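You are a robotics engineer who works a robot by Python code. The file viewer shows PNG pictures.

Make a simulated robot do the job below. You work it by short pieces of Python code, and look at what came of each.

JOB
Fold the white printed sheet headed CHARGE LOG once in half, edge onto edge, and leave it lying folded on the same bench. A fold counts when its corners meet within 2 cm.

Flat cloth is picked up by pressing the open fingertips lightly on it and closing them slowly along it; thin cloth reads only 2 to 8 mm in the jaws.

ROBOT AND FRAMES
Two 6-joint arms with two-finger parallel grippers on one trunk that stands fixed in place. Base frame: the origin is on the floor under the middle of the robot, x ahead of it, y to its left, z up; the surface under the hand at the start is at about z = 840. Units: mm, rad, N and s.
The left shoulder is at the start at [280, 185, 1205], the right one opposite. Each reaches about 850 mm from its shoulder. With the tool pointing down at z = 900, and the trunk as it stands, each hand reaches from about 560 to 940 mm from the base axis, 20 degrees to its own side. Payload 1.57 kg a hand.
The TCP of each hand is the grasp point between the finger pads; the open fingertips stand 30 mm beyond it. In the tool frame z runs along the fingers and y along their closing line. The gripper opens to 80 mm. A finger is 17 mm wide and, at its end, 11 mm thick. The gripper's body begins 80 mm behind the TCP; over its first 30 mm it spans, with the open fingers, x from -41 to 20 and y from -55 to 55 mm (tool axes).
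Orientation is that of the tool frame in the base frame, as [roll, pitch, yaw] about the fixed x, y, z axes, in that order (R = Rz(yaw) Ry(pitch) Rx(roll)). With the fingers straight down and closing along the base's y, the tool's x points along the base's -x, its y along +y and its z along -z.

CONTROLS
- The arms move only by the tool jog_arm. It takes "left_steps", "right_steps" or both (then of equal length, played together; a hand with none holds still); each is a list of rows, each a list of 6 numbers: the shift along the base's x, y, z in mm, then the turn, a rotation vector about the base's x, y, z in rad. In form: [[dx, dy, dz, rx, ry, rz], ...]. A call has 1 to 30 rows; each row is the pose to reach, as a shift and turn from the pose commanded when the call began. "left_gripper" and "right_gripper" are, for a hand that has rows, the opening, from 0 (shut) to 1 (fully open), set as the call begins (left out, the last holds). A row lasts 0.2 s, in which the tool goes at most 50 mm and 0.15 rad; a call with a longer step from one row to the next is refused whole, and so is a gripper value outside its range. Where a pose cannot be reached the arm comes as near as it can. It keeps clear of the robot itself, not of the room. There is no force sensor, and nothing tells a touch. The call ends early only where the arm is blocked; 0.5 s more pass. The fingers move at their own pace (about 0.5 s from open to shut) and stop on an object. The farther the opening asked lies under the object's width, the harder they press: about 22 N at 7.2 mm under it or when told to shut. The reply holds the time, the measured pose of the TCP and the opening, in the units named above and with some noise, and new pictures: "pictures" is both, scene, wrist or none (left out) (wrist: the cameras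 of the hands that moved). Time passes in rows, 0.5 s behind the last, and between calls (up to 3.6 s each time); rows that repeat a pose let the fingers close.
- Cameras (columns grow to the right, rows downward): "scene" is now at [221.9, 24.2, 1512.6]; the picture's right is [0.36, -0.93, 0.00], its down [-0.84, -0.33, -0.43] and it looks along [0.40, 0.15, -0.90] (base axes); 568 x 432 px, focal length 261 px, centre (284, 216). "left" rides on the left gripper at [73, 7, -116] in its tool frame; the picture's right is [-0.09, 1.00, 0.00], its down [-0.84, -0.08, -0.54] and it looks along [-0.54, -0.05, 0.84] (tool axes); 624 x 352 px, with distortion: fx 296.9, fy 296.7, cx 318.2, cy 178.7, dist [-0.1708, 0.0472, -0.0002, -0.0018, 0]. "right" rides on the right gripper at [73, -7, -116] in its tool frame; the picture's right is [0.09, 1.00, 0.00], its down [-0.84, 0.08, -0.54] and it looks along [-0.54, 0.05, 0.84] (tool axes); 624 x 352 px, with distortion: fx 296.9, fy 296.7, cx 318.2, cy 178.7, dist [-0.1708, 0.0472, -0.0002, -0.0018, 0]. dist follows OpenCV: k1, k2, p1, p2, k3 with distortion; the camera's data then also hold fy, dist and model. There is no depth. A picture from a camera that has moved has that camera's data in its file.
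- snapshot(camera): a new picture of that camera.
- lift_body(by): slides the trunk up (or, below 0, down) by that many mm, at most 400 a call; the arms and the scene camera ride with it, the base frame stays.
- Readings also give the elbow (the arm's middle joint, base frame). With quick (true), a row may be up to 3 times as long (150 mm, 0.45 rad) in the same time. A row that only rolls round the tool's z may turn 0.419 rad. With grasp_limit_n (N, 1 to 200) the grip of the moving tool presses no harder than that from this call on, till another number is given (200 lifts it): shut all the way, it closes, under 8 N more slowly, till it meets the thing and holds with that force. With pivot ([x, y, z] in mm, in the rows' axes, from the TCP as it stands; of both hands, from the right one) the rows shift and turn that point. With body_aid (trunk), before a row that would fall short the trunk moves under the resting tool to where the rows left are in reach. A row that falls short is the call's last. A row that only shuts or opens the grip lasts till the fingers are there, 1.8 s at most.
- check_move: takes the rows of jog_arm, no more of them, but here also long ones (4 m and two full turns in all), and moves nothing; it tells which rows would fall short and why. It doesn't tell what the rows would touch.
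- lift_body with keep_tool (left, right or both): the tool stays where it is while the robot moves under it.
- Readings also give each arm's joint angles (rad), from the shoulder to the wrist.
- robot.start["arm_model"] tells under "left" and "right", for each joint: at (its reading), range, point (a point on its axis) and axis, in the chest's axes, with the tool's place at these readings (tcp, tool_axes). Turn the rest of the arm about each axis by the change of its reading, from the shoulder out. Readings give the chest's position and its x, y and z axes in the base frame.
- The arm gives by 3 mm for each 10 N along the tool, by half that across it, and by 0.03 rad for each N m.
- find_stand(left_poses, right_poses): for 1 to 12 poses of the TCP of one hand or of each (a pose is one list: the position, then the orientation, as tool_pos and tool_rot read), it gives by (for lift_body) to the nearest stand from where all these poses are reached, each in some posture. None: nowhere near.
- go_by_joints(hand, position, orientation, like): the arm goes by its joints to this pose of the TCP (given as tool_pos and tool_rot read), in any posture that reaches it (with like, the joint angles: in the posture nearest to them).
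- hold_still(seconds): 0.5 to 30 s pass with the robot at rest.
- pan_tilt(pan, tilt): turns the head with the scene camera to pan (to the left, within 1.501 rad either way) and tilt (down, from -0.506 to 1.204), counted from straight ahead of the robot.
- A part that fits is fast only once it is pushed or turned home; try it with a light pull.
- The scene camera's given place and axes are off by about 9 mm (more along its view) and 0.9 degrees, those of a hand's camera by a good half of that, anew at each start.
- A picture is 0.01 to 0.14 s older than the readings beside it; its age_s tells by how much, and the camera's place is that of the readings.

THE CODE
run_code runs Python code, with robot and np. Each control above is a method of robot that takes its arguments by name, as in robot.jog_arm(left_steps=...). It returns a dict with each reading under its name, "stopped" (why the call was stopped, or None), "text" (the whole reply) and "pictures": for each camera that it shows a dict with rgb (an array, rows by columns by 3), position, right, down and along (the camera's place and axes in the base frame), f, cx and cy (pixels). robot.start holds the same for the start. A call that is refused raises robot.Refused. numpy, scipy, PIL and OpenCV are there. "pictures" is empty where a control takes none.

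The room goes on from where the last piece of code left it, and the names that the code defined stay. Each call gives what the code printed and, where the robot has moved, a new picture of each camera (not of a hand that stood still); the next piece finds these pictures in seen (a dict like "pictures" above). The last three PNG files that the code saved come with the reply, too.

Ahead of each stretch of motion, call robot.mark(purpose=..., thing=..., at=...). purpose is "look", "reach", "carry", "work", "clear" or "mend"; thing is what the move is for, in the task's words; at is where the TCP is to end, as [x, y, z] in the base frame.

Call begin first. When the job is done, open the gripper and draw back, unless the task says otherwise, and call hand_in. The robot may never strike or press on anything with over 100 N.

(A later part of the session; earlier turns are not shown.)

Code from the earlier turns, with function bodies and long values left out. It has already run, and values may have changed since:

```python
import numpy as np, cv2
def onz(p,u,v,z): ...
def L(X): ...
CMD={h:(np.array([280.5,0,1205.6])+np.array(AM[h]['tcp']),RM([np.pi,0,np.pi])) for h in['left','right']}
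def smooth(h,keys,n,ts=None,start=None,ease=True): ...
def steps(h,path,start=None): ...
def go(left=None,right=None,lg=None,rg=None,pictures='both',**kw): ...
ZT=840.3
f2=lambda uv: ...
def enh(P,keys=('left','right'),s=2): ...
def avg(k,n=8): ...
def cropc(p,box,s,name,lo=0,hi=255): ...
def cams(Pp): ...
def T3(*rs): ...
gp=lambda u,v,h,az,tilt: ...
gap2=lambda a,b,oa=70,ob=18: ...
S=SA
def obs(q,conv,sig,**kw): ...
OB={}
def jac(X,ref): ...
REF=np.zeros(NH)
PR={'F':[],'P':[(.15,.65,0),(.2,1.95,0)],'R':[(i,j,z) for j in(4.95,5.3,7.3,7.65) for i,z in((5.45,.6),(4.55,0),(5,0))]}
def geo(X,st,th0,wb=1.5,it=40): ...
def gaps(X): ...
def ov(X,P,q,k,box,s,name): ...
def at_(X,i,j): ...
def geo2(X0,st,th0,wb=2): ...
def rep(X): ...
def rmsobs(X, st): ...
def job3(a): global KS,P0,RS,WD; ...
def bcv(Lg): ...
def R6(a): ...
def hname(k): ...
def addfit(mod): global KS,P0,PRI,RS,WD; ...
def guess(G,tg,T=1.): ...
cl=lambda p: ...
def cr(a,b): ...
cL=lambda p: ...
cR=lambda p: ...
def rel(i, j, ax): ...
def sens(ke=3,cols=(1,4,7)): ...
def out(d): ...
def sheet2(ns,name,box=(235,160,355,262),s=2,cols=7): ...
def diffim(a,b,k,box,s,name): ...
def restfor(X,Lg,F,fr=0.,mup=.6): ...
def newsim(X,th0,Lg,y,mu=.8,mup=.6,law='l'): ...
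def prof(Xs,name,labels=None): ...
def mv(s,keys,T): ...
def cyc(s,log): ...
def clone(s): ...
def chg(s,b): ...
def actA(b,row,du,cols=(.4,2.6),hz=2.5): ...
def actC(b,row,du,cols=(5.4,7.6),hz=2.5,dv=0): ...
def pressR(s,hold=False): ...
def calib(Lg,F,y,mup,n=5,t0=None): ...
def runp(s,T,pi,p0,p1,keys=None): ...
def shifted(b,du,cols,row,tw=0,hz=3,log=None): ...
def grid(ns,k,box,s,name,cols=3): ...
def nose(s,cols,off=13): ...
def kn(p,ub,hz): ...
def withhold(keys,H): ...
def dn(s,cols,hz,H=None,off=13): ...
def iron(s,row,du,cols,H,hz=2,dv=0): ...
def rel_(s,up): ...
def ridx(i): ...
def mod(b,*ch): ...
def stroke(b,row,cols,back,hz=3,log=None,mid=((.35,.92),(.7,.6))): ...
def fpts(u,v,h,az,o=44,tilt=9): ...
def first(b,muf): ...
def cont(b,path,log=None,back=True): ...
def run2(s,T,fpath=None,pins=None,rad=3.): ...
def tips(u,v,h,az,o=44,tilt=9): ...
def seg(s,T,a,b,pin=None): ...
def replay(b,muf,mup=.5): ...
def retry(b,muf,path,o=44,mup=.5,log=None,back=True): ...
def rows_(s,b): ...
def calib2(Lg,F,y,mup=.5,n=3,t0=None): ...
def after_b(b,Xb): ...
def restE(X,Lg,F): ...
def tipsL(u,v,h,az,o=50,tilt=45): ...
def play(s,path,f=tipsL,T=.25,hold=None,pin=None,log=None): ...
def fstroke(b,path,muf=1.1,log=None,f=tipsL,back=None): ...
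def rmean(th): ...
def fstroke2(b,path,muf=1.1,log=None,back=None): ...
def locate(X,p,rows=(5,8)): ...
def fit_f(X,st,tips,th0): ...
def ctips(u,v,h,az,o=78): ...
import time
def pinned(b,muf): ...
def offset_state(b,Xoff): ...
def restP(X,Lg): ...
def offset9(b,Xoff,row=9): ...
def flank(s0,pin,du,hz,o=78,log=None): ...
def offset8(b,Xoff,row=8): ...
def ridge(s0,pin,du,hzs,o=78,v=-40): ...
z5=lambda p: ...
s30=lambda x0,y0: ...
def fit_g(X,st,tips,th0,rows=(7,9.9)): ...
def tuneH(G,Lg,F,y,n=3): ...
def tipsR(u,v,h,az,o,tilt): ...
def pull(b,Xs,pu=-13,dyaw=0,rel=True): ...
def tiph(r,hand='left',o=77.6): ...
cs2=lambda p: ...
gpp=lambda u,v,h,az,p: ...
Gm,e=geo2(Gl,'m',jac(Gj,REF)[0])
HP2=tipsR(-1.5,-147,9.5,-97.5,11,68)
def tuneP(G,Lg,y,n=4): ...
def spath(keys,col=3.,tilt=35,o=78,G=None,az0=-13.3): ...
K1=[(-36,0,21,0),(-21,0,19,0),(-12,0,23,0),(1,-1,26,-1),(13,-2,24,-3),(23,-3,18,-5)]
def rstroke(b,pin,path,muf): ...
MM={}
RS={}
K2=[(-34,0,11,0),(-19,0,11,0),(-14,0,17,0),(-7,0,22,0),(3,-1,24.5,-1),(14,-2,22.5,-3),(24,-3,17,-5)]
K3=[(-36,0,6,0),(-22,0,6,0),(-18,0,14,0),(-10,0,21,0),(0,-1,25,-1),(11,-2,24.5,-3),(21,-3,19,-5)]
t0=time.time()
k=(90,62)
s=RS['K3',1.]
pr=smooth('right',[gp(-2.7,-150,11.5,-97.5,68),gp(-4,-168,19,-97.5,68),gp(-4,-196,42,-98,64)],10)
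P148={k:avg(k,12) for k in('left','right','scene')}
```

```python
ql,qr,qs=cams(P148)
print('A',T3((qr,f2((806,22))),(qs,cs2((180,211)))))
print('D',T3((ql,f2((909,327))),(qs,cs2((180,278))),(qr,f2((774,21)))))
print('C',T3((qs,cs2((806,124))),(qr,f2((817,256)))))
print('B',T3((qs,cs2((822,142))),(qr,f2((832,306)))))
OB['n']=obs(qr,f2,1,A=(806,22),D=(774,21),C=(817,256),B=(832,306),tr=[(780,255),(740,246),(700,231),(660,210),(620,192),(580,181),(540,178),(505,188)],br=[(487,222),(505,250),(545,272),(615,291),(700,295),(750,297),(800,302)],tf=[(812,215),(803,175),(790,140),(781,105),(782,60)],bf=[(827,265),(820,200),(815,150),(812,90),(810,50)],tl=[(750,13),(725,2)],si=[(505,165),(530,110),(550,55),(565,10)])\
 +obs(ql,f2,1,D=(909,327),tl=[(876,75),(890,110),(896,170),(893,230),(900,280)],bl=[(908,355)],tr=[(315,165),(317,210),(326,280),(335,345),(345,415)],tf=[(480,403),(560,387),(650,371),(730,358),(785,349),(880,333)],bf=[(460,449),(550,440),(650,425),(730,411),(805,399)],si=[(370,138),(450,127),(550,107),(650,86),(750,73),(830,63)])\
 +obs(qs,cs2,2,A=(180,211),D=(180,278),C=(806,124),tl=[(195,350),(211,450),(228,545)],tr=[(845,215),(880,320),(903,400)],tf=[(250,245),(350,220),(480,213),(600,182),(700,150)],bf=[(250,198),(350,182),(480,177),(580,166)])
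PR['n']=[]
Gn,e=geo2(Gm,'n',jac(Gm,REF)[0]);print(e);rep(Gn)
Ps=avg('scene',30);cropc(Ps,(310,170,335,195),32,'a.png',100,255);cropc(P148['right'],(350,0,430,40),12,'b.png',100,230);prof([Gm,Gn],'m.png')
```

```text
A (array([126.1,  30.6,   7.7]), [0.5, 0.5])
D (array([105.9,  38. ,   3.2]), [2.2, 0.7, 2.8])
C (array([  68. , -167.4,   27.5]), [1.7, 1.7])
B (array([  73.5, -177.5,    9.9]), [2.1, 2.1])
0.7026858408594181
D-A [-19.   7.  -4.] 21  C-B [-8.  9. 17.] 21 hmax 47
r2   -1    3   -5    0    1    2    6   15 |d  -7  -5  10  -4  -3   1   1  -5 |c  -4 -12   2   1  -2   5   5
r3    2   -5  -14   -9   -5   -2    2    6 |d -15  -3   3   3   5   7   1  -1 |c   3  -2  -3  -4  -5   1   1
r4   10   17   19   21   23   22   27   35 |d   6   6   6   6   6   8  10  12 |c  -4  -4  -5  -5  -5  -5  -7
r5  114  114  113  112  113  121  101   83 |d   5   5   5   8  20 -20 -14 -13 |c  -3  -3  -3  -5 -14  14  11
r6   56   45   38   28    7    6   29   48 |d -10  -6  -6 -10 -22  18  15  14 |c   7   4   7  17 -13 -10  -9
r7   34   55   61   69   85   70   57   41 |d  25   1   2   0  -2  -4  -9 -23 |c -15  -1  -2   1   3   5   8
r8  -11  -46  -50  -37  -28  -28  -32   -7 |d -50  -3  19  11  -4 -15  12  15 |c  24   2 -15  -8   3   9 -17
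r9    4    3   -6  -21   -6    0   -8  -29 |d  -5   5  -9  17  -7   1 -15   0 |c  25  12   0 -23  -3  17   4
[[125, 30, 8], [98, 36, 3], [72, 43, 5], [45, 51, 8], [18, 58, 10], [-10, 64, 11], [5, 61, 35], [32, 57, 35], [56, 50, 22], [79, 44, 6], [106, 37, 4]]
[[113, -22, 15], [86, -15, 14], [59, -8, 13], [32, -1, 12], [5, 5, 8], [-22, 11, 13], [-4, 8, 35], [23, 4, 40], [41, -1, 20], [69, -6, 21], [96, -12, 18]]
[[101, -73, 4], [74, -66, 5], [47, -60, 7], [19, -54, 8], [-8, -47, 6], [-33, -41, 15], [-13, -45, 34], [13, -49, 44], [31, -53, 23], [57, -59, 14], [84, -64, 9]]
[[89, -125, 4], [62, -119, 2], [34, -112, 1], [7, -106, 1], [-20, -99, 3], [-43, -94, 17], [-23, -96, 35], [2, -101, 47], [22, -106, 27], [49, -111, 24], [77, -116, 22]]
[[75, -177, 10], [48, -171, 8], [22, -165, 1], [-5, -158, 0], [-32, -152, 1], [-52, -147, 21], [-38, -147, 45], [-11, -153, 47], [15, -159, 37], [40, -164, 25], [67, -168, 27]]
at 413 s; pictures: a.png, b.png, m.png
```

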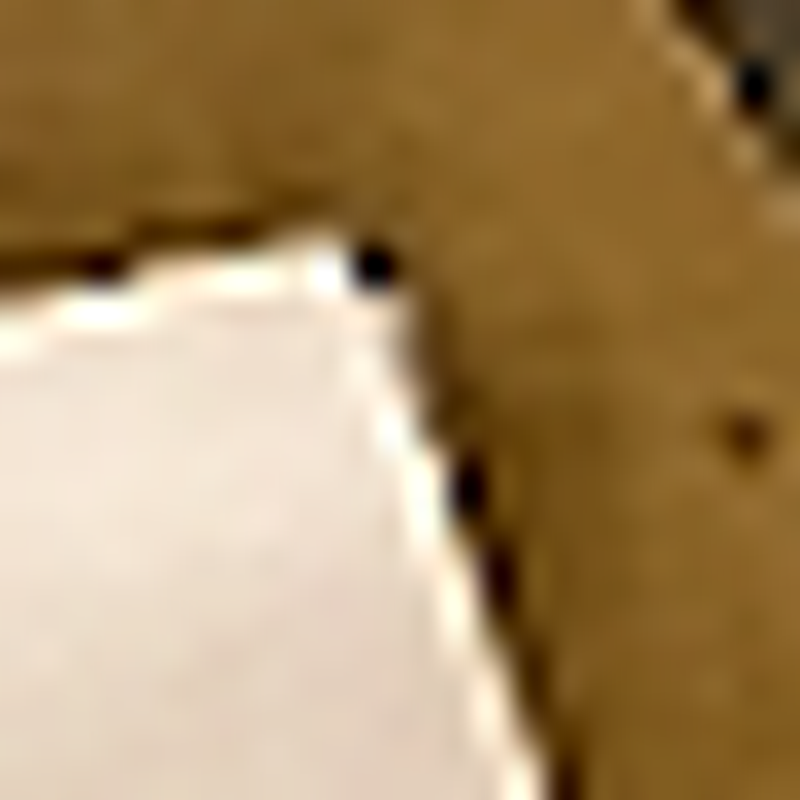

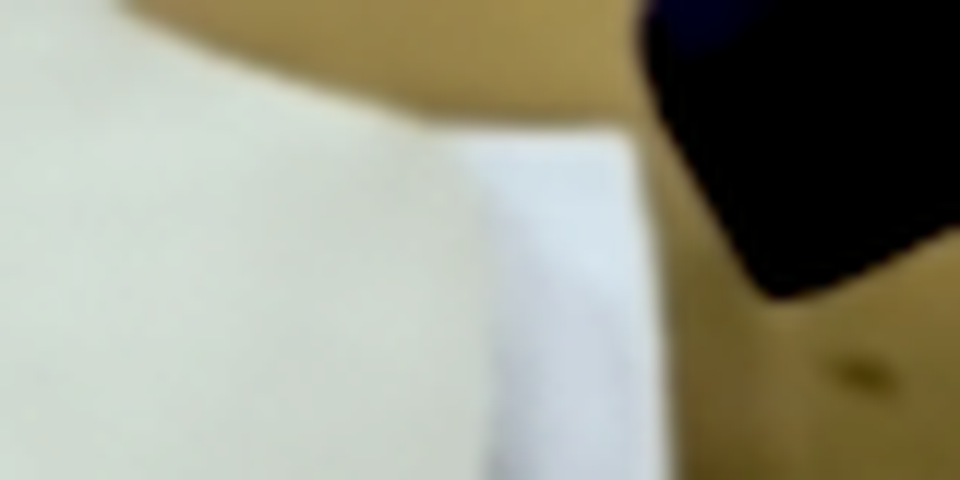

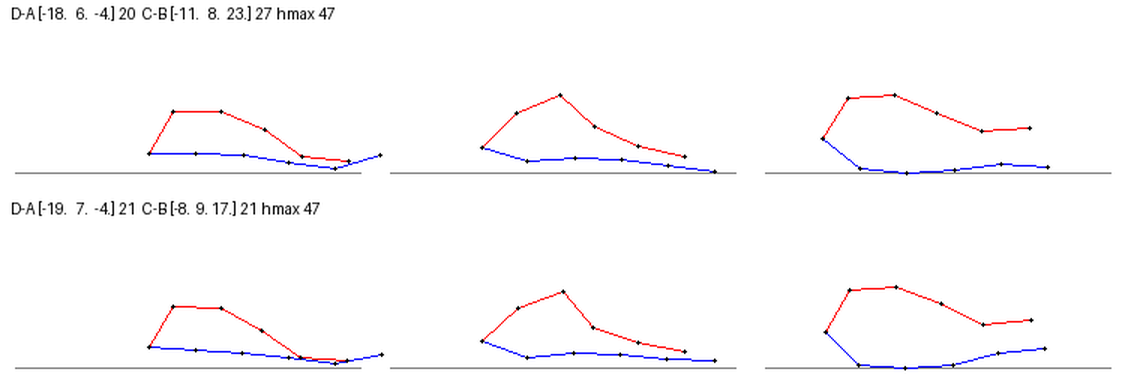

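```python
def restN(X,Lg,F):
    th,Jh,e,Je,_,_=jac(X,REF);k=9810*Lg**3*S.kw;wv=9810*S.m[0];Wt=wv*99
    f=np.zeros((99,3));f[:,2]=-wv
    for t,b in((81,9),(82,10),(91,1),(93,3)): f[t,2]+=F*Wt/4;f[b,2]-=F*Wt/4
    low=[v for v in range(54) if X[v,2]<X[:54,2].min()+3.5]
    K=Jh.T@(k[:,None]*Jh)+k.mean()*9*Je.T@Je+np.eye(297)*k.mean()*1e-9
    for v in low:
        K[v*3+2,v*3+2]+=wv*5;K[v*3,v*3]+=wv*.01;K[v*3+1,v*3+1]+=wv*.01
    return th-Jh@np.linalg.solve(K,f.ravel())
Gn2=Gn.copy();Gn2[90,2]=8;Gn2[81,2]=7;Gn2[0,2]=6
PR['n']=[(9.99,0,7.5),(0,0,6),(1,0,3),(9,0,6)];Gn2,e=geo(Gn2,'n',jac(Gn,REF)[0],wb=2,it=40);print(e,gaps(Gn2))
def tuneN(G,Lg,F,y,n=4):
    t0=restN(G,Lg,F);tg=jac(G,REF)[0]
    for it in range(n):
        s=newsim(G,t0,Lg,y,mup=.7);s.muf=1.;run2(s,.5);d=tg-jac(s.X,REF)[0]
        if it<n-1: t0=s.th0+.6*d
    print(Lg,F,y,gaps(s.X),np.round(s.X[[0,8,45,49,53]]).tolist(),[int(np.degrees(s.th0[ridx(i)]).mean()) for i in range(2,10)]);return s
def tap(b,row,col,o,hz,du=0,tilt=45,az=-13.3,dv=0):
    s=clone(b);p=(at_(s.X,row,col-(o+11)/54)+at_(s.X,row,col+(o+11)/54))/2 if o>5 else at_(s.X,row,col)
    a=np.radians(az);d=np.array([np.cos(a),np.sin(a)]);off=6-8.5*np.cos(np.radians(tilt));z0=8.5*np.sin(np.radians(tilt))+1.3
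    k=lambda x,z:(*(p[:2]+d*(x+off)),z+z0,az,o,tilt)
    play(s,[k(0,p[2]+8),k(du*.6,(p[2]+hz)/2),k(du,hz),k(du,hz)],T=.15);s.Xe=s.X.copy();s.te=s.prev.copy()
    play(s,[k(du,hz),k(du*.6,(p[2]+hz)/2),k(0,p[2]+15)],T=.2);run2(s,.5);return s
t0=time.time();MN={}
for k in[(90,.08,50),(90,.08,62)]:
    MN[k]=b=tuneN(Gn2,*k)
    for nm,a in(('A7',(7.05,1.6,44,2,2)),('R5',(5.5,6.8,30,3,6))):
        s=tap(b,*a);RS[k,nm]=s;print('  ',nm,'held',gaps(s.Xe),'| free',gaps(s.X),rows_(s,b))
print(time.time()-t0)
k=(90,.08,50);prof([MN[k].X,RS[k,'A7'].Xe,RS[k,'A7'].X,RS[k,'R5'].Xe,RS[k,'R5'].X],'m.png')
```

```text
0.7699982665250891 D-A [-19.   6.   0.] 20  C-B [-9.  9. 17.] 21 hmax 47
90 0.08 50 D-A [-19.   6.  -3.] 20  C-B [-9.  9. 17.] 21 hmax 46 [[125.0, 31.0, 5.0], [75.0, -177.0, 13.0], [-10.0, 64.0, 2.0], [-33.0, -41.0, 9.0], [-52.0, -147.0, 19.0]] [3, -3, 17, 97, 24, 55, -36, -8]
   A7 held D-A [-13.  10.  13.] 21  C-B [ 2. 16. 35.] 38 hmax 50 | free D-A [-15.   4.  -1.] 16  C-B [-7.  8. 20.] 23 hmax 46  r7 [-13, -24, -25, -3, 0, 0, 0, 0]
   R5 held D-A [-20.  11.   0.] 23  C-B [-1. 12.  8.] 14 hmax 31 | free D-A [-20.   6.  -3.] 21  C-B [-9.  8.  3.] 12 hmax 37  r5 [0, 0, 0, 0, 0, 7, 28, 48]
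90 0.08 62 D-A [-19.   6.  -3.] 20  C-B [-9.  9. 17.] 21 hmax 46 [[125.0, 31.0, 5.0], [75.0, -177.0, 13.0], [-10.0, 64.0, 2.0], [-33.0, -41.0, 9.0], [-52.0, -147.0, 19.0]] [3, -3, 17, 97, 24, 55, -36, -8]
   A7 held D-A [-13.  10.  12.] 21  C-B [ 2. 16. 35.] 38 hmax 50 | free D-A [-17.   5.  -2.] 18  C-B [-9.  9. 19.] 22 hmax 46  r7 [0, -11, -12, 0, 0, 0, 0, 0]
   R5 held D-A [-21.  11.   1.] 24  C-B [-1. 12.  8.] 14 hmax 31 | free D-A [-20.   6.  -4.] 22  C-B [-9.  8.  6.] 14 hmax 39  r5 [0, 0, 0, 0, 0, 0, 16, 36]
47.112388610839844
at 413 s; pictures: m.png
```

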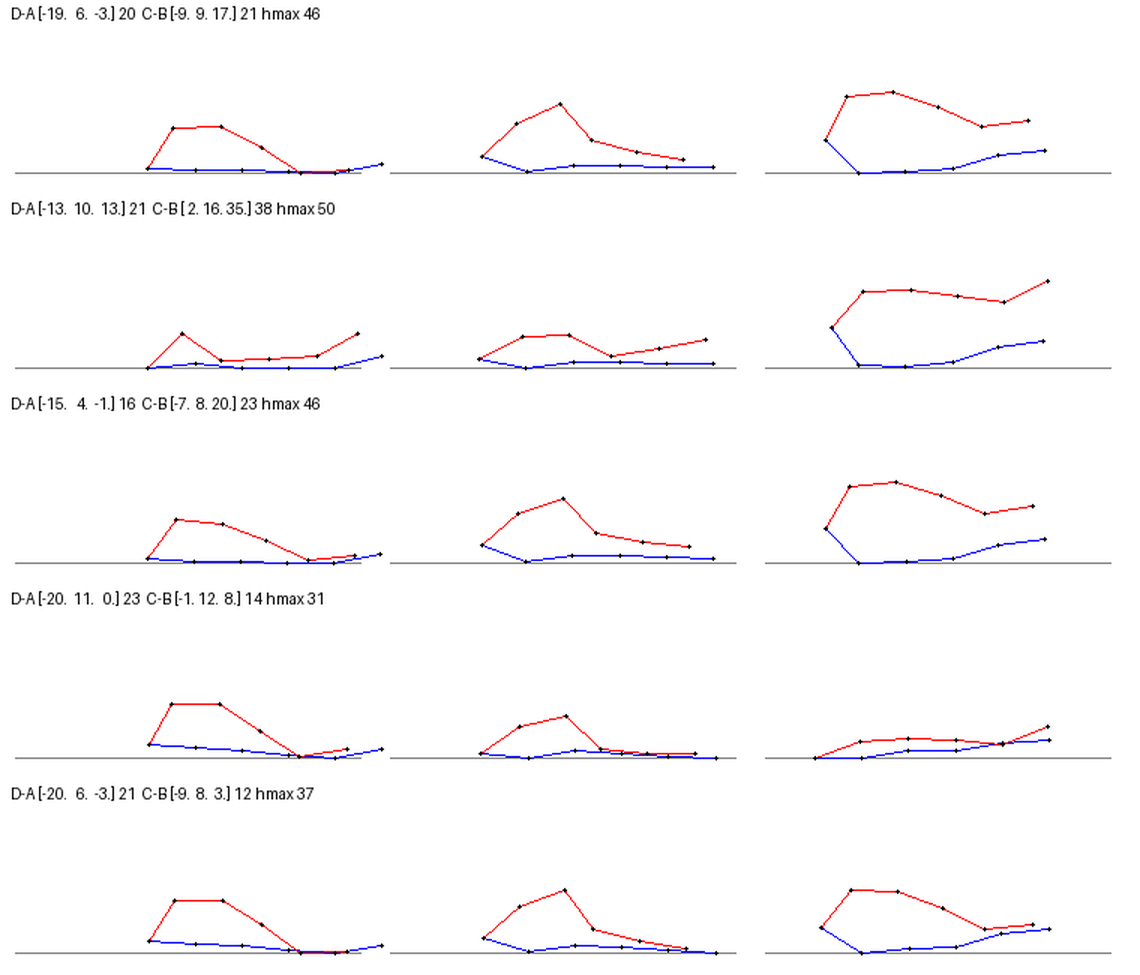

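```python
def tipsF(u,v,h,az,o,tilt):
    T,R=gp(u,v,h,az,tilt)
    g=[[x,sg*(o/2+5.5),z] for sg in(-1,1) for x,z in[(0,27),(5.5,27)]+[(-5.5,zz) for zz in(27,23,19,15,11,7,3,-2,-8)]]
    return np.array([L(T+R@np.array(p)) for p in g])
def fpush(b,path,muf):
    s=clone(b);s.muf=muf;pi=np.array([9*3+8,9*2+8,9*3+7,9*2+7]);p0=s.X[pi].copy();p1=p0.copy();p1[:,2]=0;pin=(pi,p1)
    run2(s,.2,None,lambda x:(pi,p0+(p1-p0)*x));lg=[];play(s,path,f=tipsF,pin=pin,log=lg,hold=HP2,T=.2);s.Xe=s.X.copy();s.te=s.prev.copy();s.lg=lg
    u,v,h,az,o,tl=path[-1];play(s,[path[-1],(u-25,v+6,h+4,az,o,tl),(u-55,v+13,h+8,az,o,tl)],f=tipsF,pin=pin,T=.2,hold=HP2);run2(s,.6);return s
t0=time.time();k=(90,.08,62);b=MN[k]
s=tap(b,7.05,2.4,78,2,3);print('A7w',gaps(s.X),rows_(s,b));s2=tap(s,5.5,6.8,30,3,6);print(' +R5',gaps(s2.X),rows_(s2,b))
K4=[(-42,0,2,0),(-31,0,2,0),(-26,0,10,0),(-17,0,15,0),(-6,-1,15,-1),(5,-2,12,-2),(12,-3,9,-3)]
for muf in(.6,1.):
    s=fpush(b,spath(K4,2.6,35,78,Gn2),muf);RS['K4',muf]=s
    print('K4',muf,'held',gaps(s.Xe),np.degrees(s.te[ridx(4)]).round(),'\n       free',gaps(s.X),rows_(s,b))
print(time.time()-t0)
s=RS['K4',1.];prof(s.lg+[s.X],'m.png')
```

```text
A7w D-A [-19.   5.  -2.] 20  C-B [-10.   9.  18.] 22 hmax 46 
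 +R5 D-A [-20.   6.  -4.] 22  C-B [-9.  8.  6.] 14 hmax 39  r5 [0, 0, 0, 0, 0, 0, 16, 36]
K4 0.6 held D-A [-2.  1.  2.] 3  C-B [ 7.  6. 13.] 16 hmax 41 [ 9. 16. 24. 29. 34. 41. 43. 47.] 
       free D-A [-19.   6.  -3.] 21  C-B [-9.  9. 17.] 22 hmax 46 
K4 1.0 held D-A [ 7. 24.  0.] 25  C-B [54. 16.  4.] 56 hmax 31 [ 36.  51.  74.  95. 116. 121. 118. 111.] 
       free D-A [-13.   8.  -4.] 16  C-B [4. 9. 8.] 13 hmax 46  r4 [0, 0, 4, 17, 37, 43, 33, 18] r6 [-6, -17, -17, -15, 0, 0, 0, 0]
42.79547166824341
at 413 s; pictures: m.png
```

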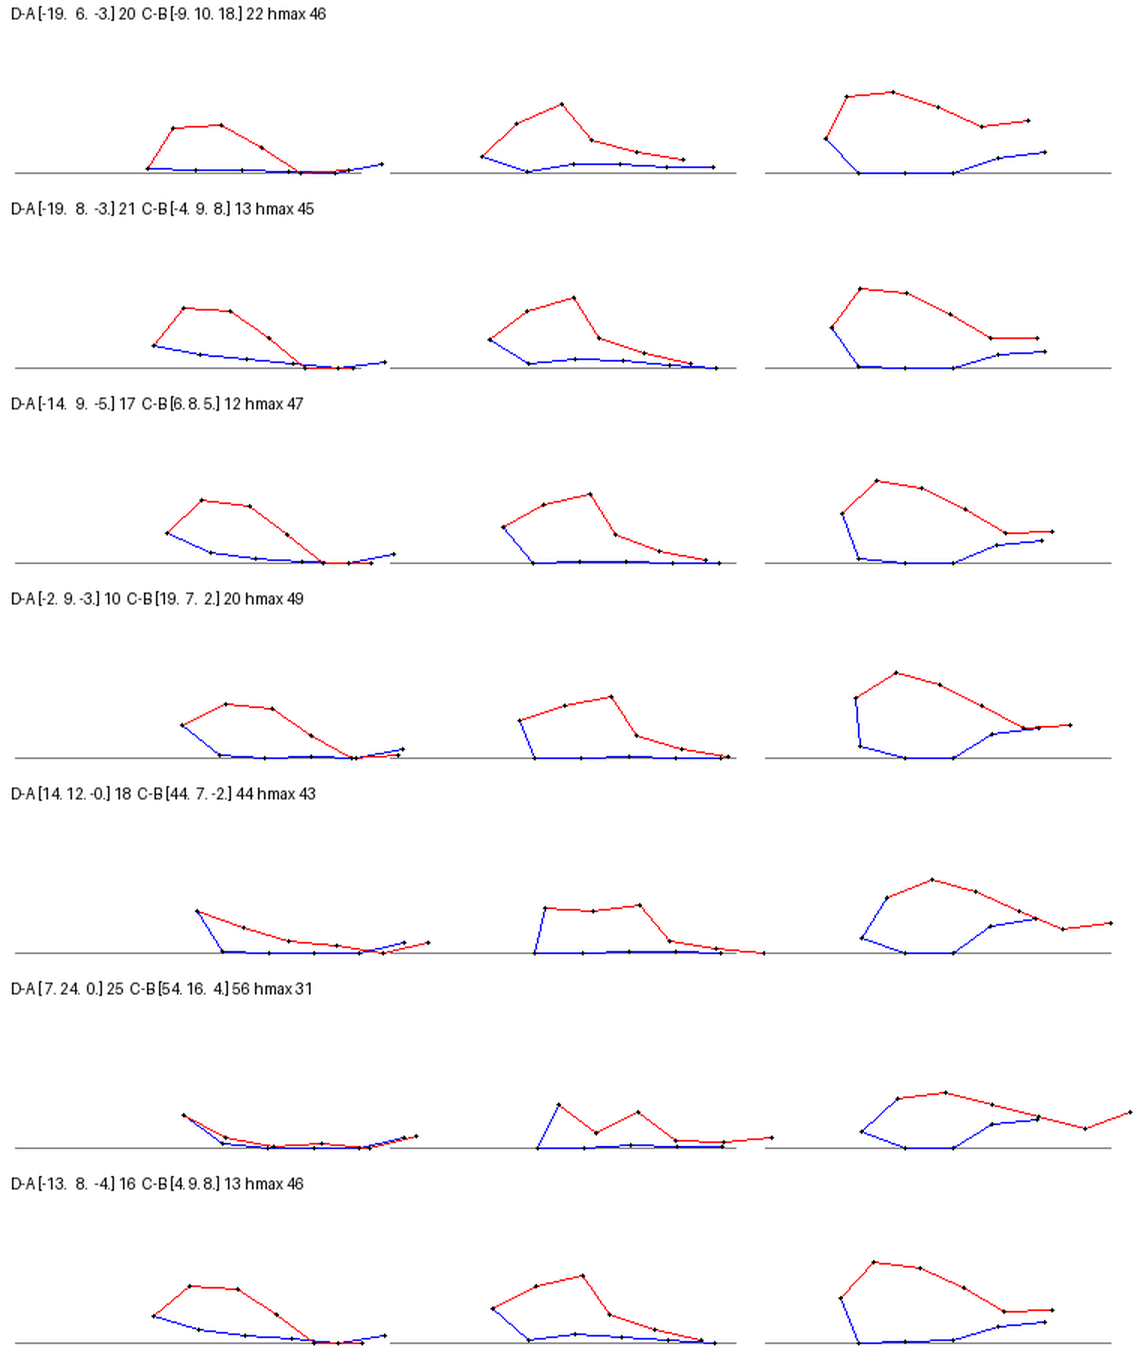

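```python
def sidepress(b,col,hz,tilt=52,x0=-3,o=2):
    s=clone(b);p=at_(s.X,4,col);a=np.radians(-13.5);d=np.array([np.cos(a),np.sin(a)]);z0=8.5*np.sin(np.radians(tilt))+1.3
    k=lambda x,z:(*(p[:2]+d*(x-14)),z+z0,-103.5,o,tilt)
    path=[k(x0,56),k(x0*.6,35),k(0,15),k(0,hz),k(0,hz)];lg=[]
    play(s,path,f=tipsR,T=.15,log=lg);s.Xe=s.X.copy();s.te=s.prev.copy();s.lg=lg
    play(s,[k(0,hz),k(0,20),k(x0,58)],f=tipsR,T=.2);run2(s,.5);s.path=path;return s
t0=time.time()
for k in MN:
    for col,hz in((6.9,2),(6.4,2),(6.9,8)):
        RS[k,col,hz]=s=sidepress(MN[k],col,hz);print(k,col,hz,'r5',np.degrees(s.te[ridx(5)]).round(),'held',gaps(s.Xe),'| free',gaps(s.X),rows_(s,MN[k]))
s=RS[k,6.9,2];print(np.round(s.path,1),time.time()-t0);prof(s.lg[:3]+[s.X],'m.png')
```

```text
(90, 0.08, 50) 6.9 2 r5 [116. 119. 124. 132. 142. 163. 164. 170.] held D-A [-20.  10.   0.] 22  C-B [-1. 11.  8.] 14 hmax 32 | free D-A [-20.   7.  -3.] 21  C-B [-8.  8.  2.] 12 hmax 36  r5 [0, 0, 0, 0, 0, 5, 29, 55]
(90, 0.08, 50) 6.4 2 r5 [117. 121. 127. 135. 145. 169. 171. 162.] held D-A [-19.   9.   0.] 21  C-B [-2. 10.  8.] 13 hmax 32 | free D-A [-19.   6.  -3.] 20  C-B [-9.  7.  2.] 12 hmax 36  r5 [0, 0, 0, 0, 0, 10, 36, 48]
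(90, 0.08, 50) 6.9 8 r5 [116. 118. 123. 129. 139. 158. 154. 154.] held D-A [-21.  10.  -1.] 23  C-B [-4. 10.  6.] 12 hmax 30 | free D-A [-20.   7.  -4.] 22  C-B [-8.  8.  5.] 13 hmax 38  r5 [0, 0, 0, 0, 0, 0, 19, 40]
(90, 0.08, 62) 6.9 2 r5 [116. 119. 124. 132. 142. 163. 162. 169.] held D-A [-20.  11.   1.] 23  C-B [-1. 11.  8.] 14 hmax 32 | free D-A [-20.   7.  -4.] 21  C-B [-9.  8.  5.] 13 hmax 38  r5 [0, 0, 0, 0, 0, 0, 15, 43]
(90, 0.08, 62) 6.4 2 r5 [117. 120. 127. 135. 145. 168. 171. 161.] held D-A [-19.  10.   1.] 21  C-B [-2. 11.  8.] 13 hmax 31 | free D-A [-19.   6.  -3.] 20  C-B [-9.  8.  5.] 13 hmax 38  r5 [0, 0, 0, 0, 0, 0, 24, 35]
(90, 0.08, 62) 6.9 8 r5 [116. 118. 123. 129. 139. 158. 153. 153.] held D-A [-21.  10.  -1.] 23  C-B [-4. 11.  6.] 13 hmax 30 | free D-A [-20.   7.  -4.] 22  C-B [-9.  9.  8.] 15 hmax 41  r5 [0, 0, 0, 0, 0, 0, 6, 27]
[[ -42.2 -119.    64.  -103.5    2.    52. ]
 [ -41.  -119.3   43.  -103.5    2.    52. ]
 [ -39.3 -119.7   23.  -103.5    2.    52. ]
 [ -39.3 -119.7   10.  -103.5    2.    52. ]
 [ -39.3 -119.7   10.  -103.5    2.    52. ]] 44.90580463409424
at 413 s; pictures: m.png
```

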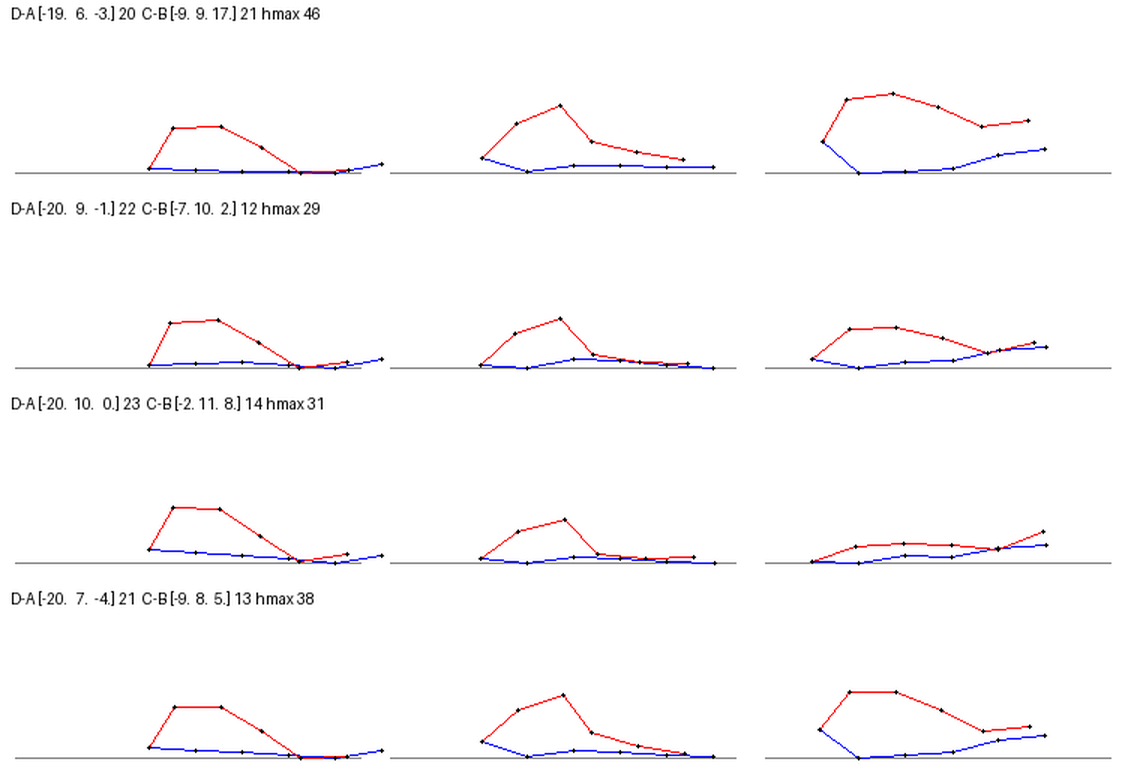

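```python
end=gp(-38,-114.5,11.5,-103.5,52)
pr=smooth('right',[gp(-22,-172,66,-101,58),gp(-40.5,-120,66,-103.5,52),gp(-40.3,-114,44,-103.5,52),gp(-38.3,-114.4,23,-103.5,52),end],20)
print(steps('right',pr),min(gap2(CMD['left'],b,78,3) for b in pr));print(np.round([L(p[0]+p[1][:,2]*30) for p in pr[::2]]).tolist())
robot.mark(purpose='work',thing='fold of the CHARGE LOG sheet',at=[float(x) for x in end[0]])
r=go(right=pr,rg=0.03,pictures=None)
P149={k:avg(k,10) for k in('left','right','scene')}
enh(P149);cropc(P149['scene'],(240,165,340,250),10,'scene.png')
```

```text
(np.float64(13.14373589093022), 0.02326306195059924) 86.16874858292205
[[-5.0, -189.0, 45.0], [-9.0, -184.0, 53.0], [-14.0, -177.0, 61.0], [-20.0, -168.0, 66.0], [-27.0, -154.0, 66.0], [-34.0, -135.0, 66.0], [-38.0, -119.0, 66.0], [-39.0, -110.0, 57.0], [-38.0, -108.0, 34.0], [-37.0, -109.0, 18.0]]
t 417.5 stopped None chest [280.6, -0.9, 1273.7]
left tip [ 83.05 -61.87  77.28] err [ 0.75 -0.7  -0.71] rot err mrad [ 6.4  -2.29  0.26] open 77.5 q [0.101, 1.354, 0.0, 1.145, 0.255, 1.4, 0.225]
right tip [ -36.24 -108.77   11.44] err [ 0.2  -0.15 -0.17] rot err mrad [ 3.79 -3.18 -4.54] open 2.2 q [-0.126, 1.415, 0.0, 1.553, 1.07, 0.983, 0.19]
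at 418 s; pictures: scene, right, left.png, right.png, scene.png
```

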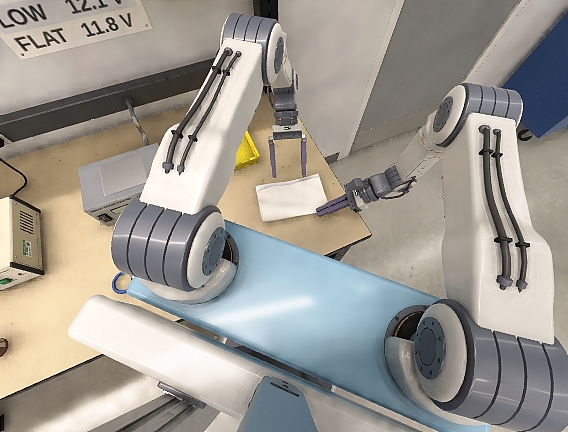

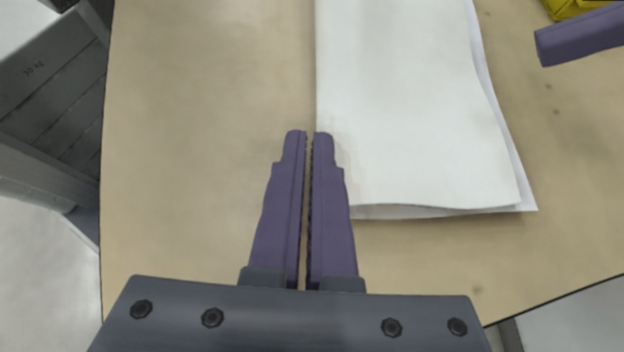

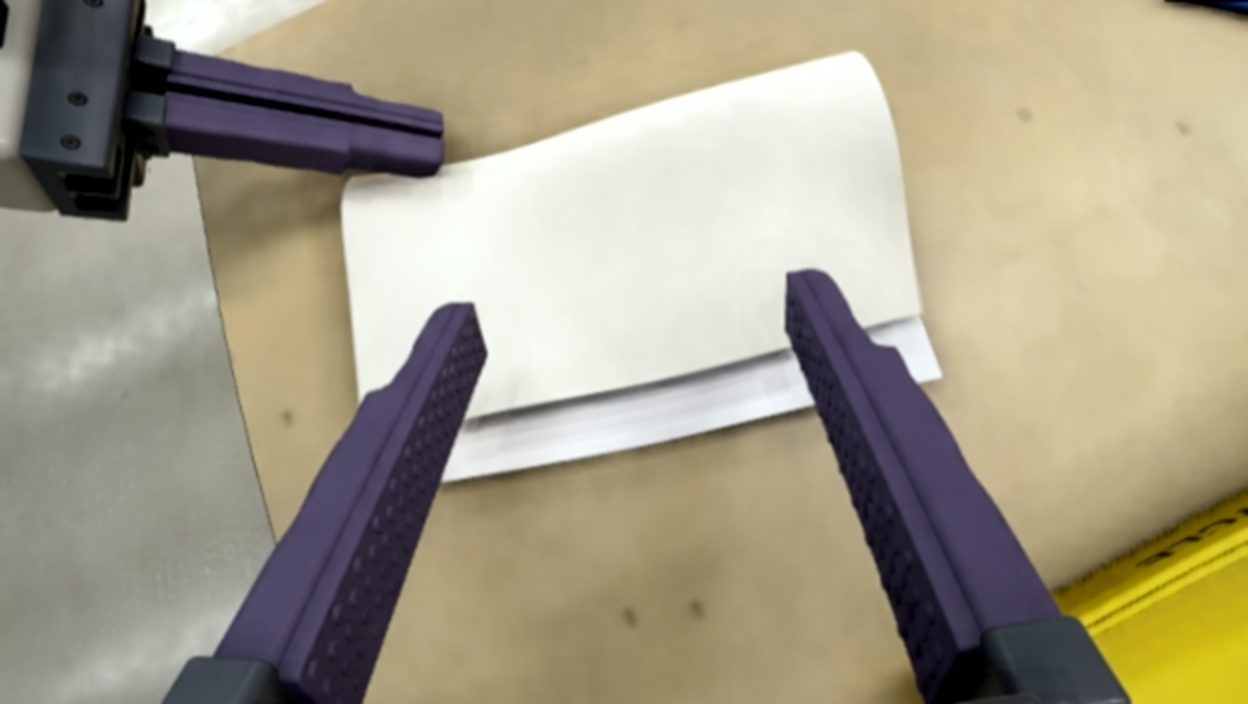

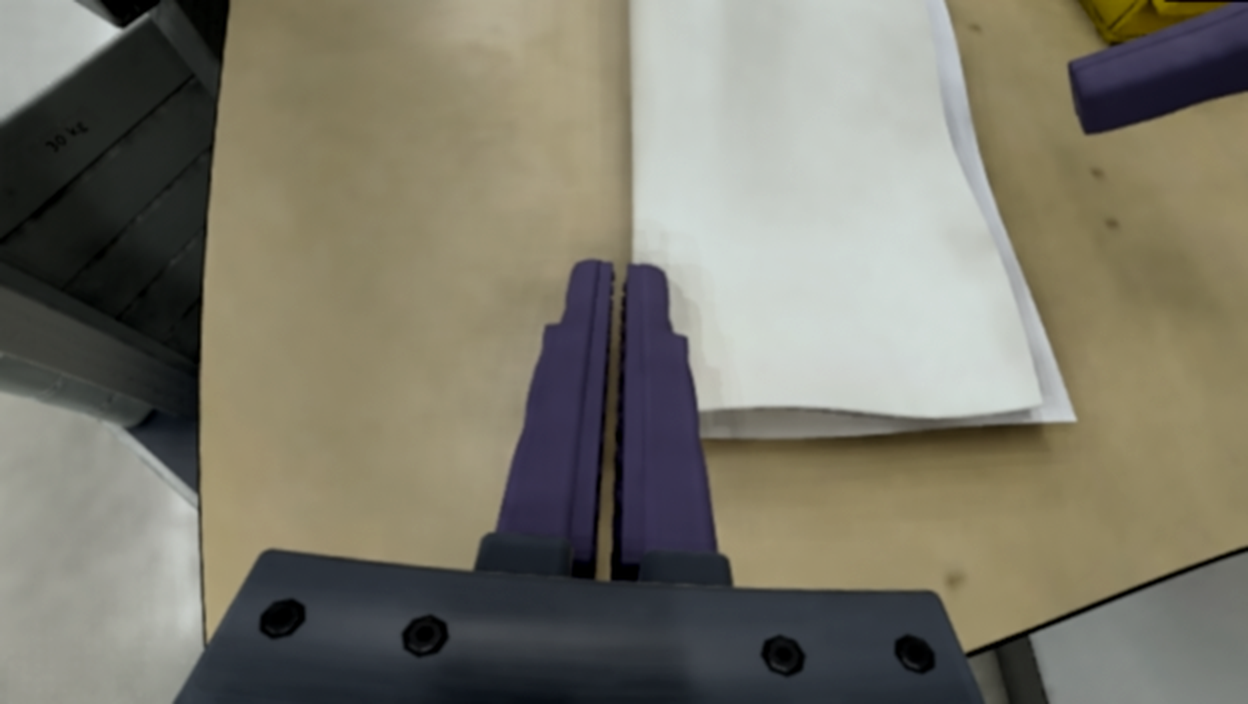

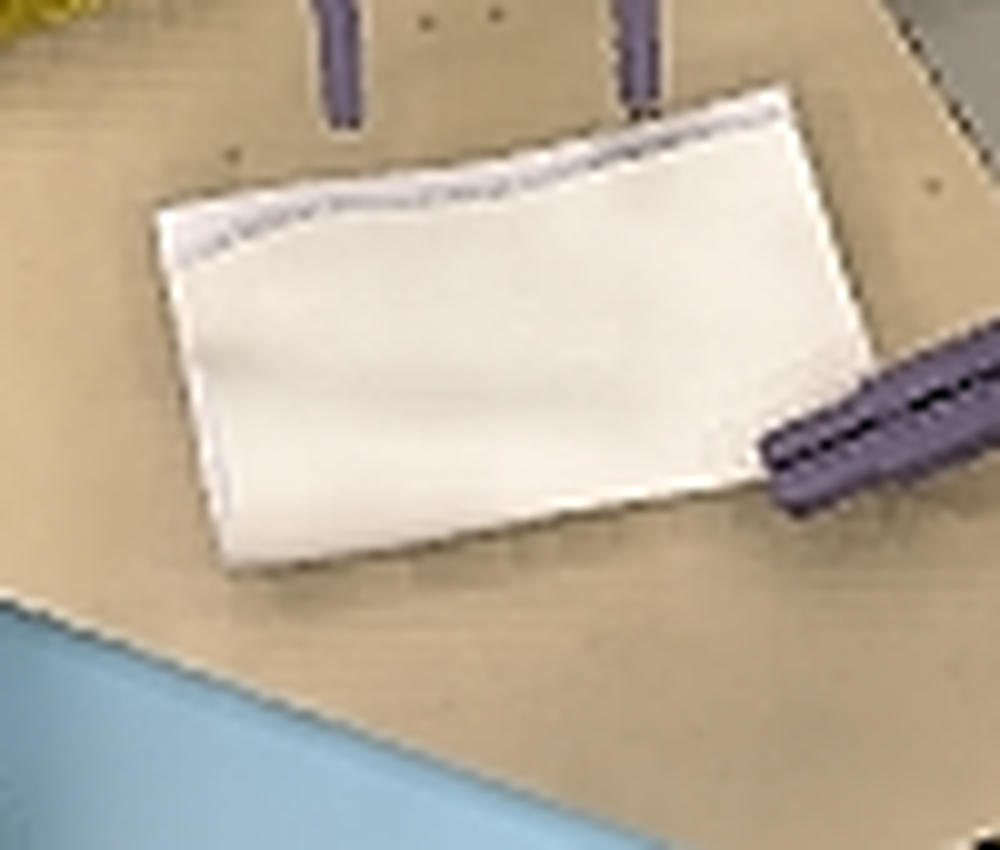

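```python
pr=smooth('right',[gp(-39,-115,30,-103.5,52),gp(-38,-125,62,-103,54),gp(-18,-170,66,-101,58),gp(4,-192,48,-99,63)],16)
print(steps('right',pr),min(gap2(CMD['left'],b,78,11) for b in pr))
robot.mark(purpose='clear',thing='fold of the CHARGE LOG sheet',at=[float(x) for x in pr[-1][0]])
r=go(right=pr,rg=0.25,pictures=None)
P150={k:avg(k,12) for k in('left','right','scene')}
enh(P150);cropc(P150['scene'],(240,165,340,250),10,'scene.png')
```

```text
(np.float64(12.795871110630705), 0.01889290679374886) 80.97804701318158
t 422.0 stopped None chest [280.7, -0.9, 1273.7]
left tip [ 82.98 -61.94  77.18] err [ 0.69 -0.78 -0.81] rot err mrad [ 6.4  -2.29  0.26] open 77.5 q [0.101, 1.354, 0.0, 1.145, 0.255, 1.4, 0.225]
right tip [   5.17 -185.85   49.27] err [0.14 0.19 1.18] rot err mrad [ 3.36 -0.81 -2.78] open 20.3 q [-0.019, 1.627, 0.0, 0.894, 0.85, 1.485, 0.513]
at 422 s; pictures: scene, right, left.png, right.png, scene.png
```

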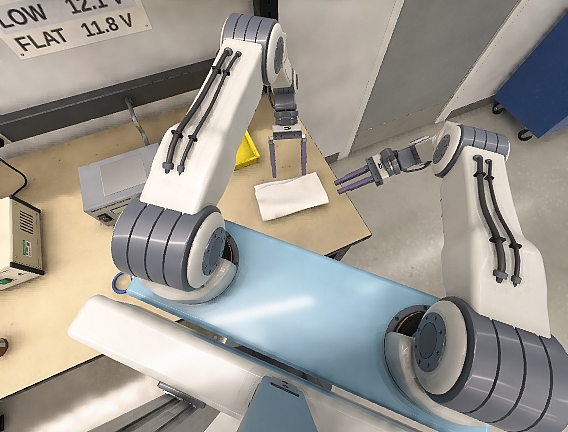

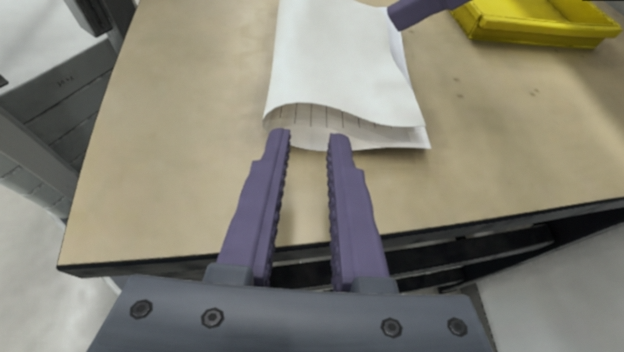

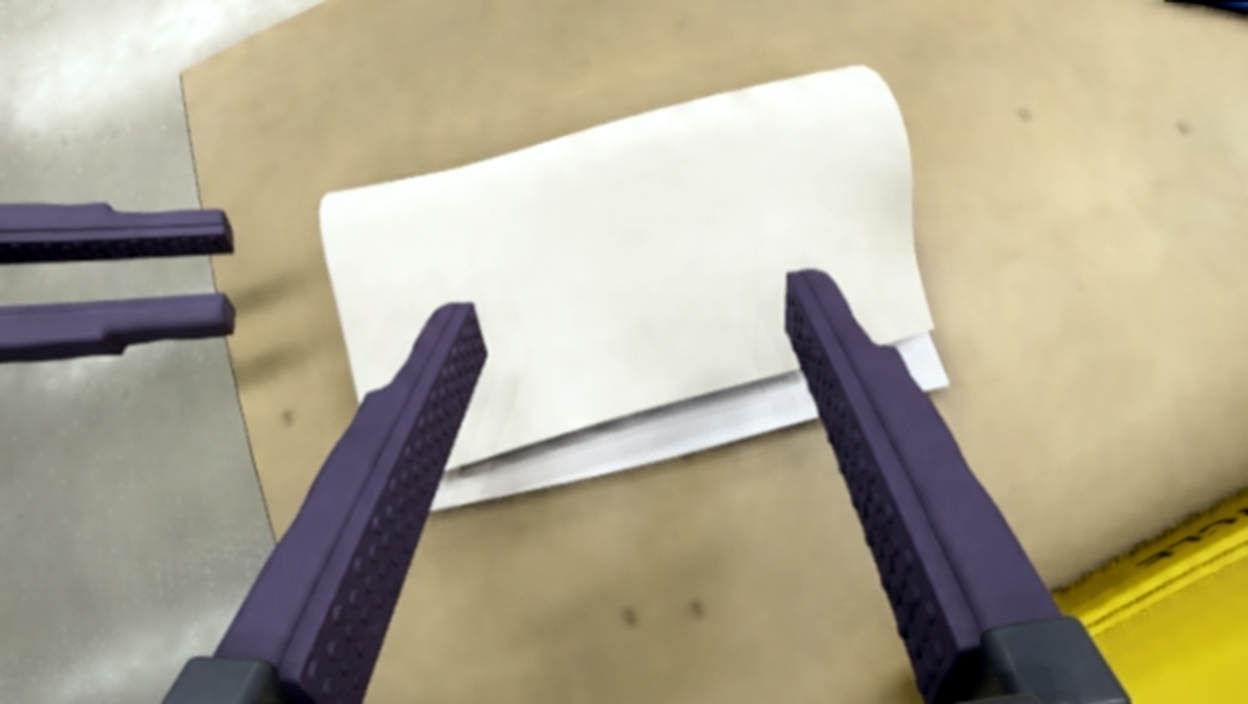

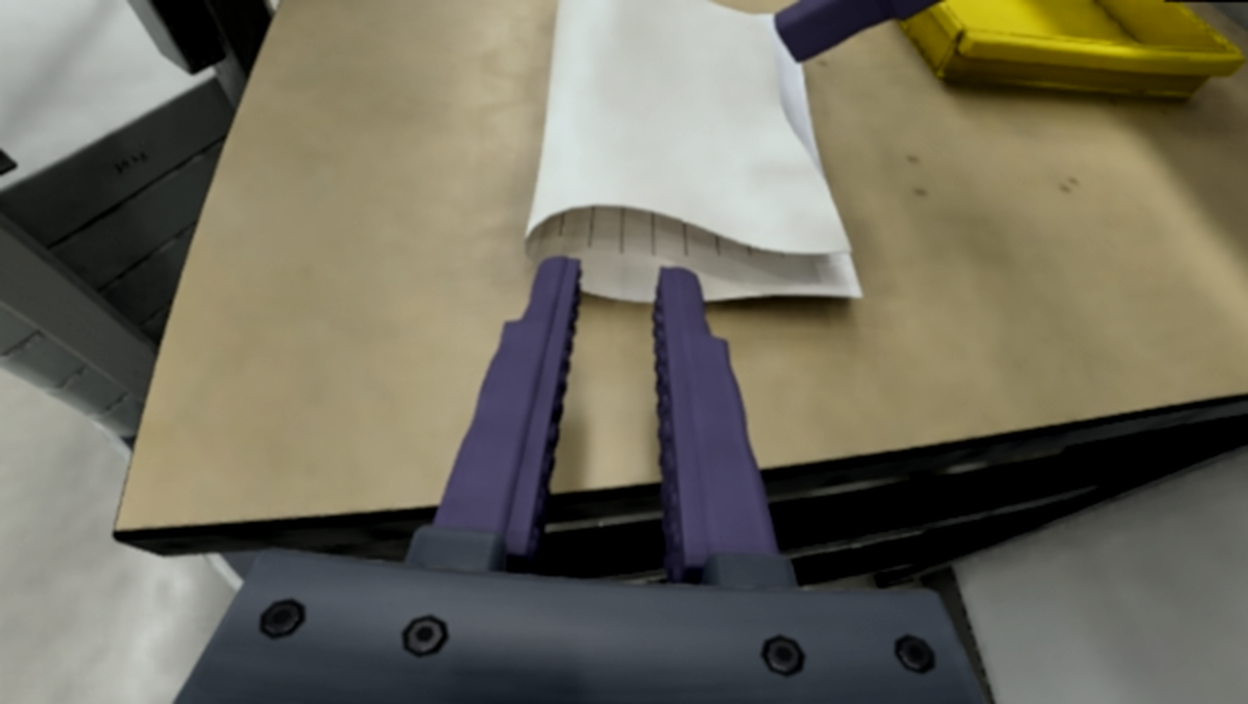

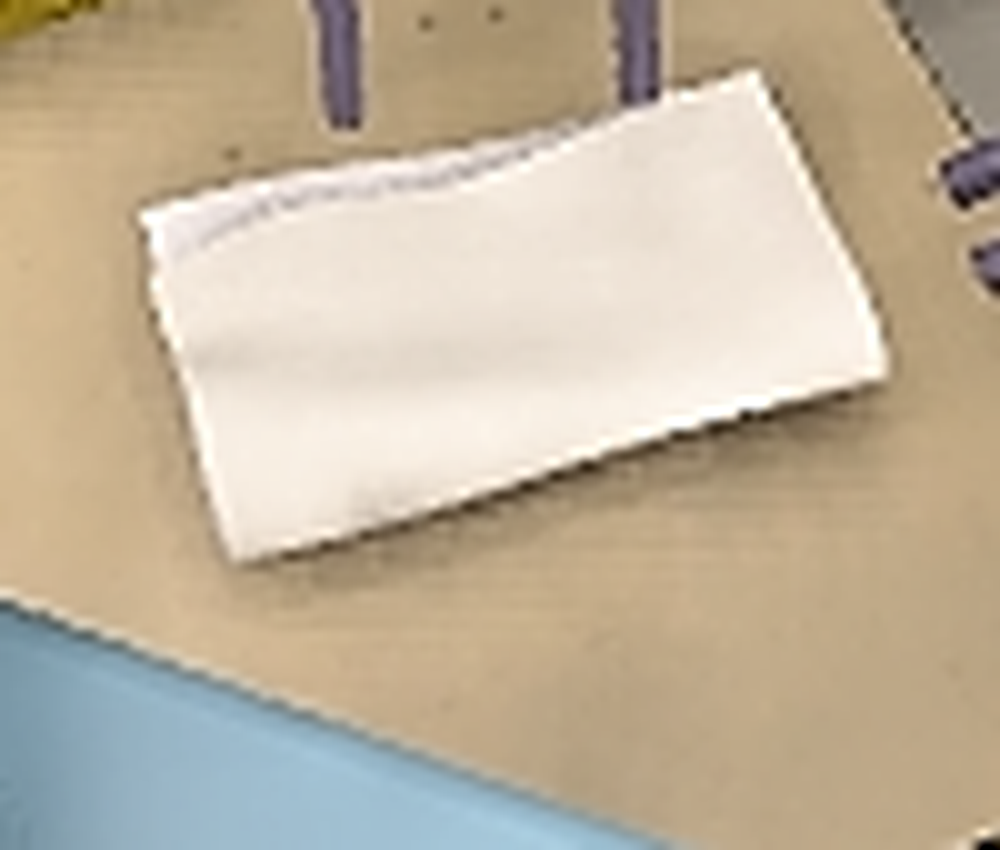

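```python
ql,qr,qs=cams(P150)
print('A',T3((ql,f2((950,386))),(qs,cs2((139,213)))))
print('D',T3((ql,f2((934,329))),(qs,cs2((147,277)))))
print('C',T3((qs,cs2((756,67))),(qr,f2((852,251)))))
for hh in (5,10,15,20): print('B',hh,np.round(L(onz(qr,*f2((862,297)),ZT+hh)),1))
OB['o']=obs(qr,f2,1,C=(852,251),B=(862,297),tr=[(810,253),(770,250),(730,239),(690,224),(650,211),(610,205),(570,209),(540,223)],br=[(528,255),(600,297),(640,302),(720,301),(780,296),(820,296)],tf=[(840,220),(825,180),(805,148),(785,115),(777,70)],bf=[(855,272),(818,155),(810,115),(804,70)],tl=[(745,12),(715,2)],si=[(535,190),(543,130),(550,70),(556,15)])\
 +obs(ql,f2,1,A=(950,386),D=(934,329),tl=[(880,78),(900,115),(911,170),(914,240),(923,290)],bl=[(940,357)],tr=[(321,215),(328,265),(340,325),(357,395)],tf=[(450,470),(550,439),(650,410),(730,388),(795,371),(900,342)],bf=[(435,511),(550,487),(650,463),(730,443),(810,421),(930,391)],si=[(370,185),(450,168),(550,141),(650,112),(750,87),(830,71)])\
 +obs(qs,cs2,2,A=(139,213),D=(147,277),C=(756,67),tl=[(175,360),(205,460),(228,535)],tr=[(800,160),(845,255),(878,335)],tf=[(220,240),(320,203),(450,190),(560,148),(680,95)],bf=[(220,188),(320,167),(450,150),(550,127)])
PR['o']=[]
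def rigid(X,dang,piv,sh=(0,0)):
    a=np.radians(dang);R=np.array([[np.cos(a),-np.sin(a)],[np.sin(a),np.cos(a)]]);Y=X.copy();Y[:,:2]=(X[:,:2]-piv)@R.T+piv+sh;return Y
Go,e=geo2(rigid(Gn2,6,np.array([0,60.])),'o',jac(Gn2,REF)[0]);print(e);rep(Go)
ov(Go,P150,qr,'right',(240,0,450,170),5,'b.png');prof([Gn2,Go],'m.png')
```

```text
A (array([130.9,  42.6,   6.8]), [0.7, 0.7])
D (array([108.7,  48. ,   4.1]), [0.6, 0.6])
C (array([  94.4, -161.5,   28.2]), [1.3, 1.3])
B 5 [ 105.5 -166.4    5. ]
B 10 [ 102.1 -169.9   10. ]
B 15 [  98.7 -173.3   15. ]
B 20 [  95.4 -176.7   20. ]
0.5564745475345556
D-A [-21.   6.  -4.] 23  C-B [-8.  8. 17.] 21 hmax 45
r2    0    2   -4    0    0    1    6   15 |d  -6  -4  11  -6  -4   0   1  -4 |c  -5 -12   3   1  -2   5   4
r3    2   -6  -16  -11   -6   -4    0    3 |d -15  -4   2   3   4   7   0   0 |c   3  -2  -2  -3  -5   1   1
r4   10   16   20   22   24   23   29   37 |d   6   6   6   7   6   8  11  12 |c  -4  -5  -5  -5  -4  -5  -7
r5  116  115  115  114  115  123   98   80 |d   5   5   6   8  20 -25 -14 -12 |c  -3  -3  -4  -5 -14  17  10
r6   49   40   33   25    6    9   35   54 |d  -9  -4  -5  -8 -21  24  15  15 |c   7   3   5  15 -17 -11 -10
r7   38   59   63   70   86   68   53   35 |d  28   1   2   1  -2  -6 -11 -26 |c -18  -1  -2   0   4   5  10
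r8   -7  -44  -49  -41  -33  -31  -35   -9 |d -54  -5  13  10  -3 -16  12  15 |c  24   3 -10  -8   1   9 -18
r9    5    6   -4  -15   -3    3   -8  -29 |d  -3  -2  -6  15  -9  -2 -15   3 |c  23  14   1 -21  -5  20   4
[[131, 42, 8], [103, 45, 5], [75, 49, 7], [48, 54, 9], [20, 58, 11], [-7, 61, 12], [8, 60, 36], [36, 58, 38], [60, 55, 25], [82, 51, 7], [109, 48, 4]]
[[123, -11, 15], [96, -7, 14], [68, -3, 14], [40, 1, 13], [13, 4, 8], [-14, 8, 14], [4, 6, 35], [31, 5, 41], [50, 2, 21], [78, 0, 21], [105, -3, 19]]
[[116, -63, 3], [89, -60, 5], [61, -56, 8], [33, -53, 9], [6, -49, 6], [-20, -46, 15], [1, -48, 33], [27, -49, 44], [45, -51, 22], [72, -53, 15], [99, -56, 10]]
[[110, -117, 4], [82, -113, 3], [54, -109, 2], [27, -106, 2], [-1, -102, 2], [-25, -99, 16], [-5, -99, 35], [21, -102, 45], [41, -105, 25], [69, -106, 24], [97, -108, 23]]
[[102, -170, 10], [74, -166, 8], [47, -163, 1], [19, -159, 0], [-8, -156, 0], [-28, -153, 20], [-14, -151, 45], [13, -155, 44], [39, -158, 35], [66, -160, 25], [93, -162, 28]]
at 422 s; pictures: b.png, m.png
```

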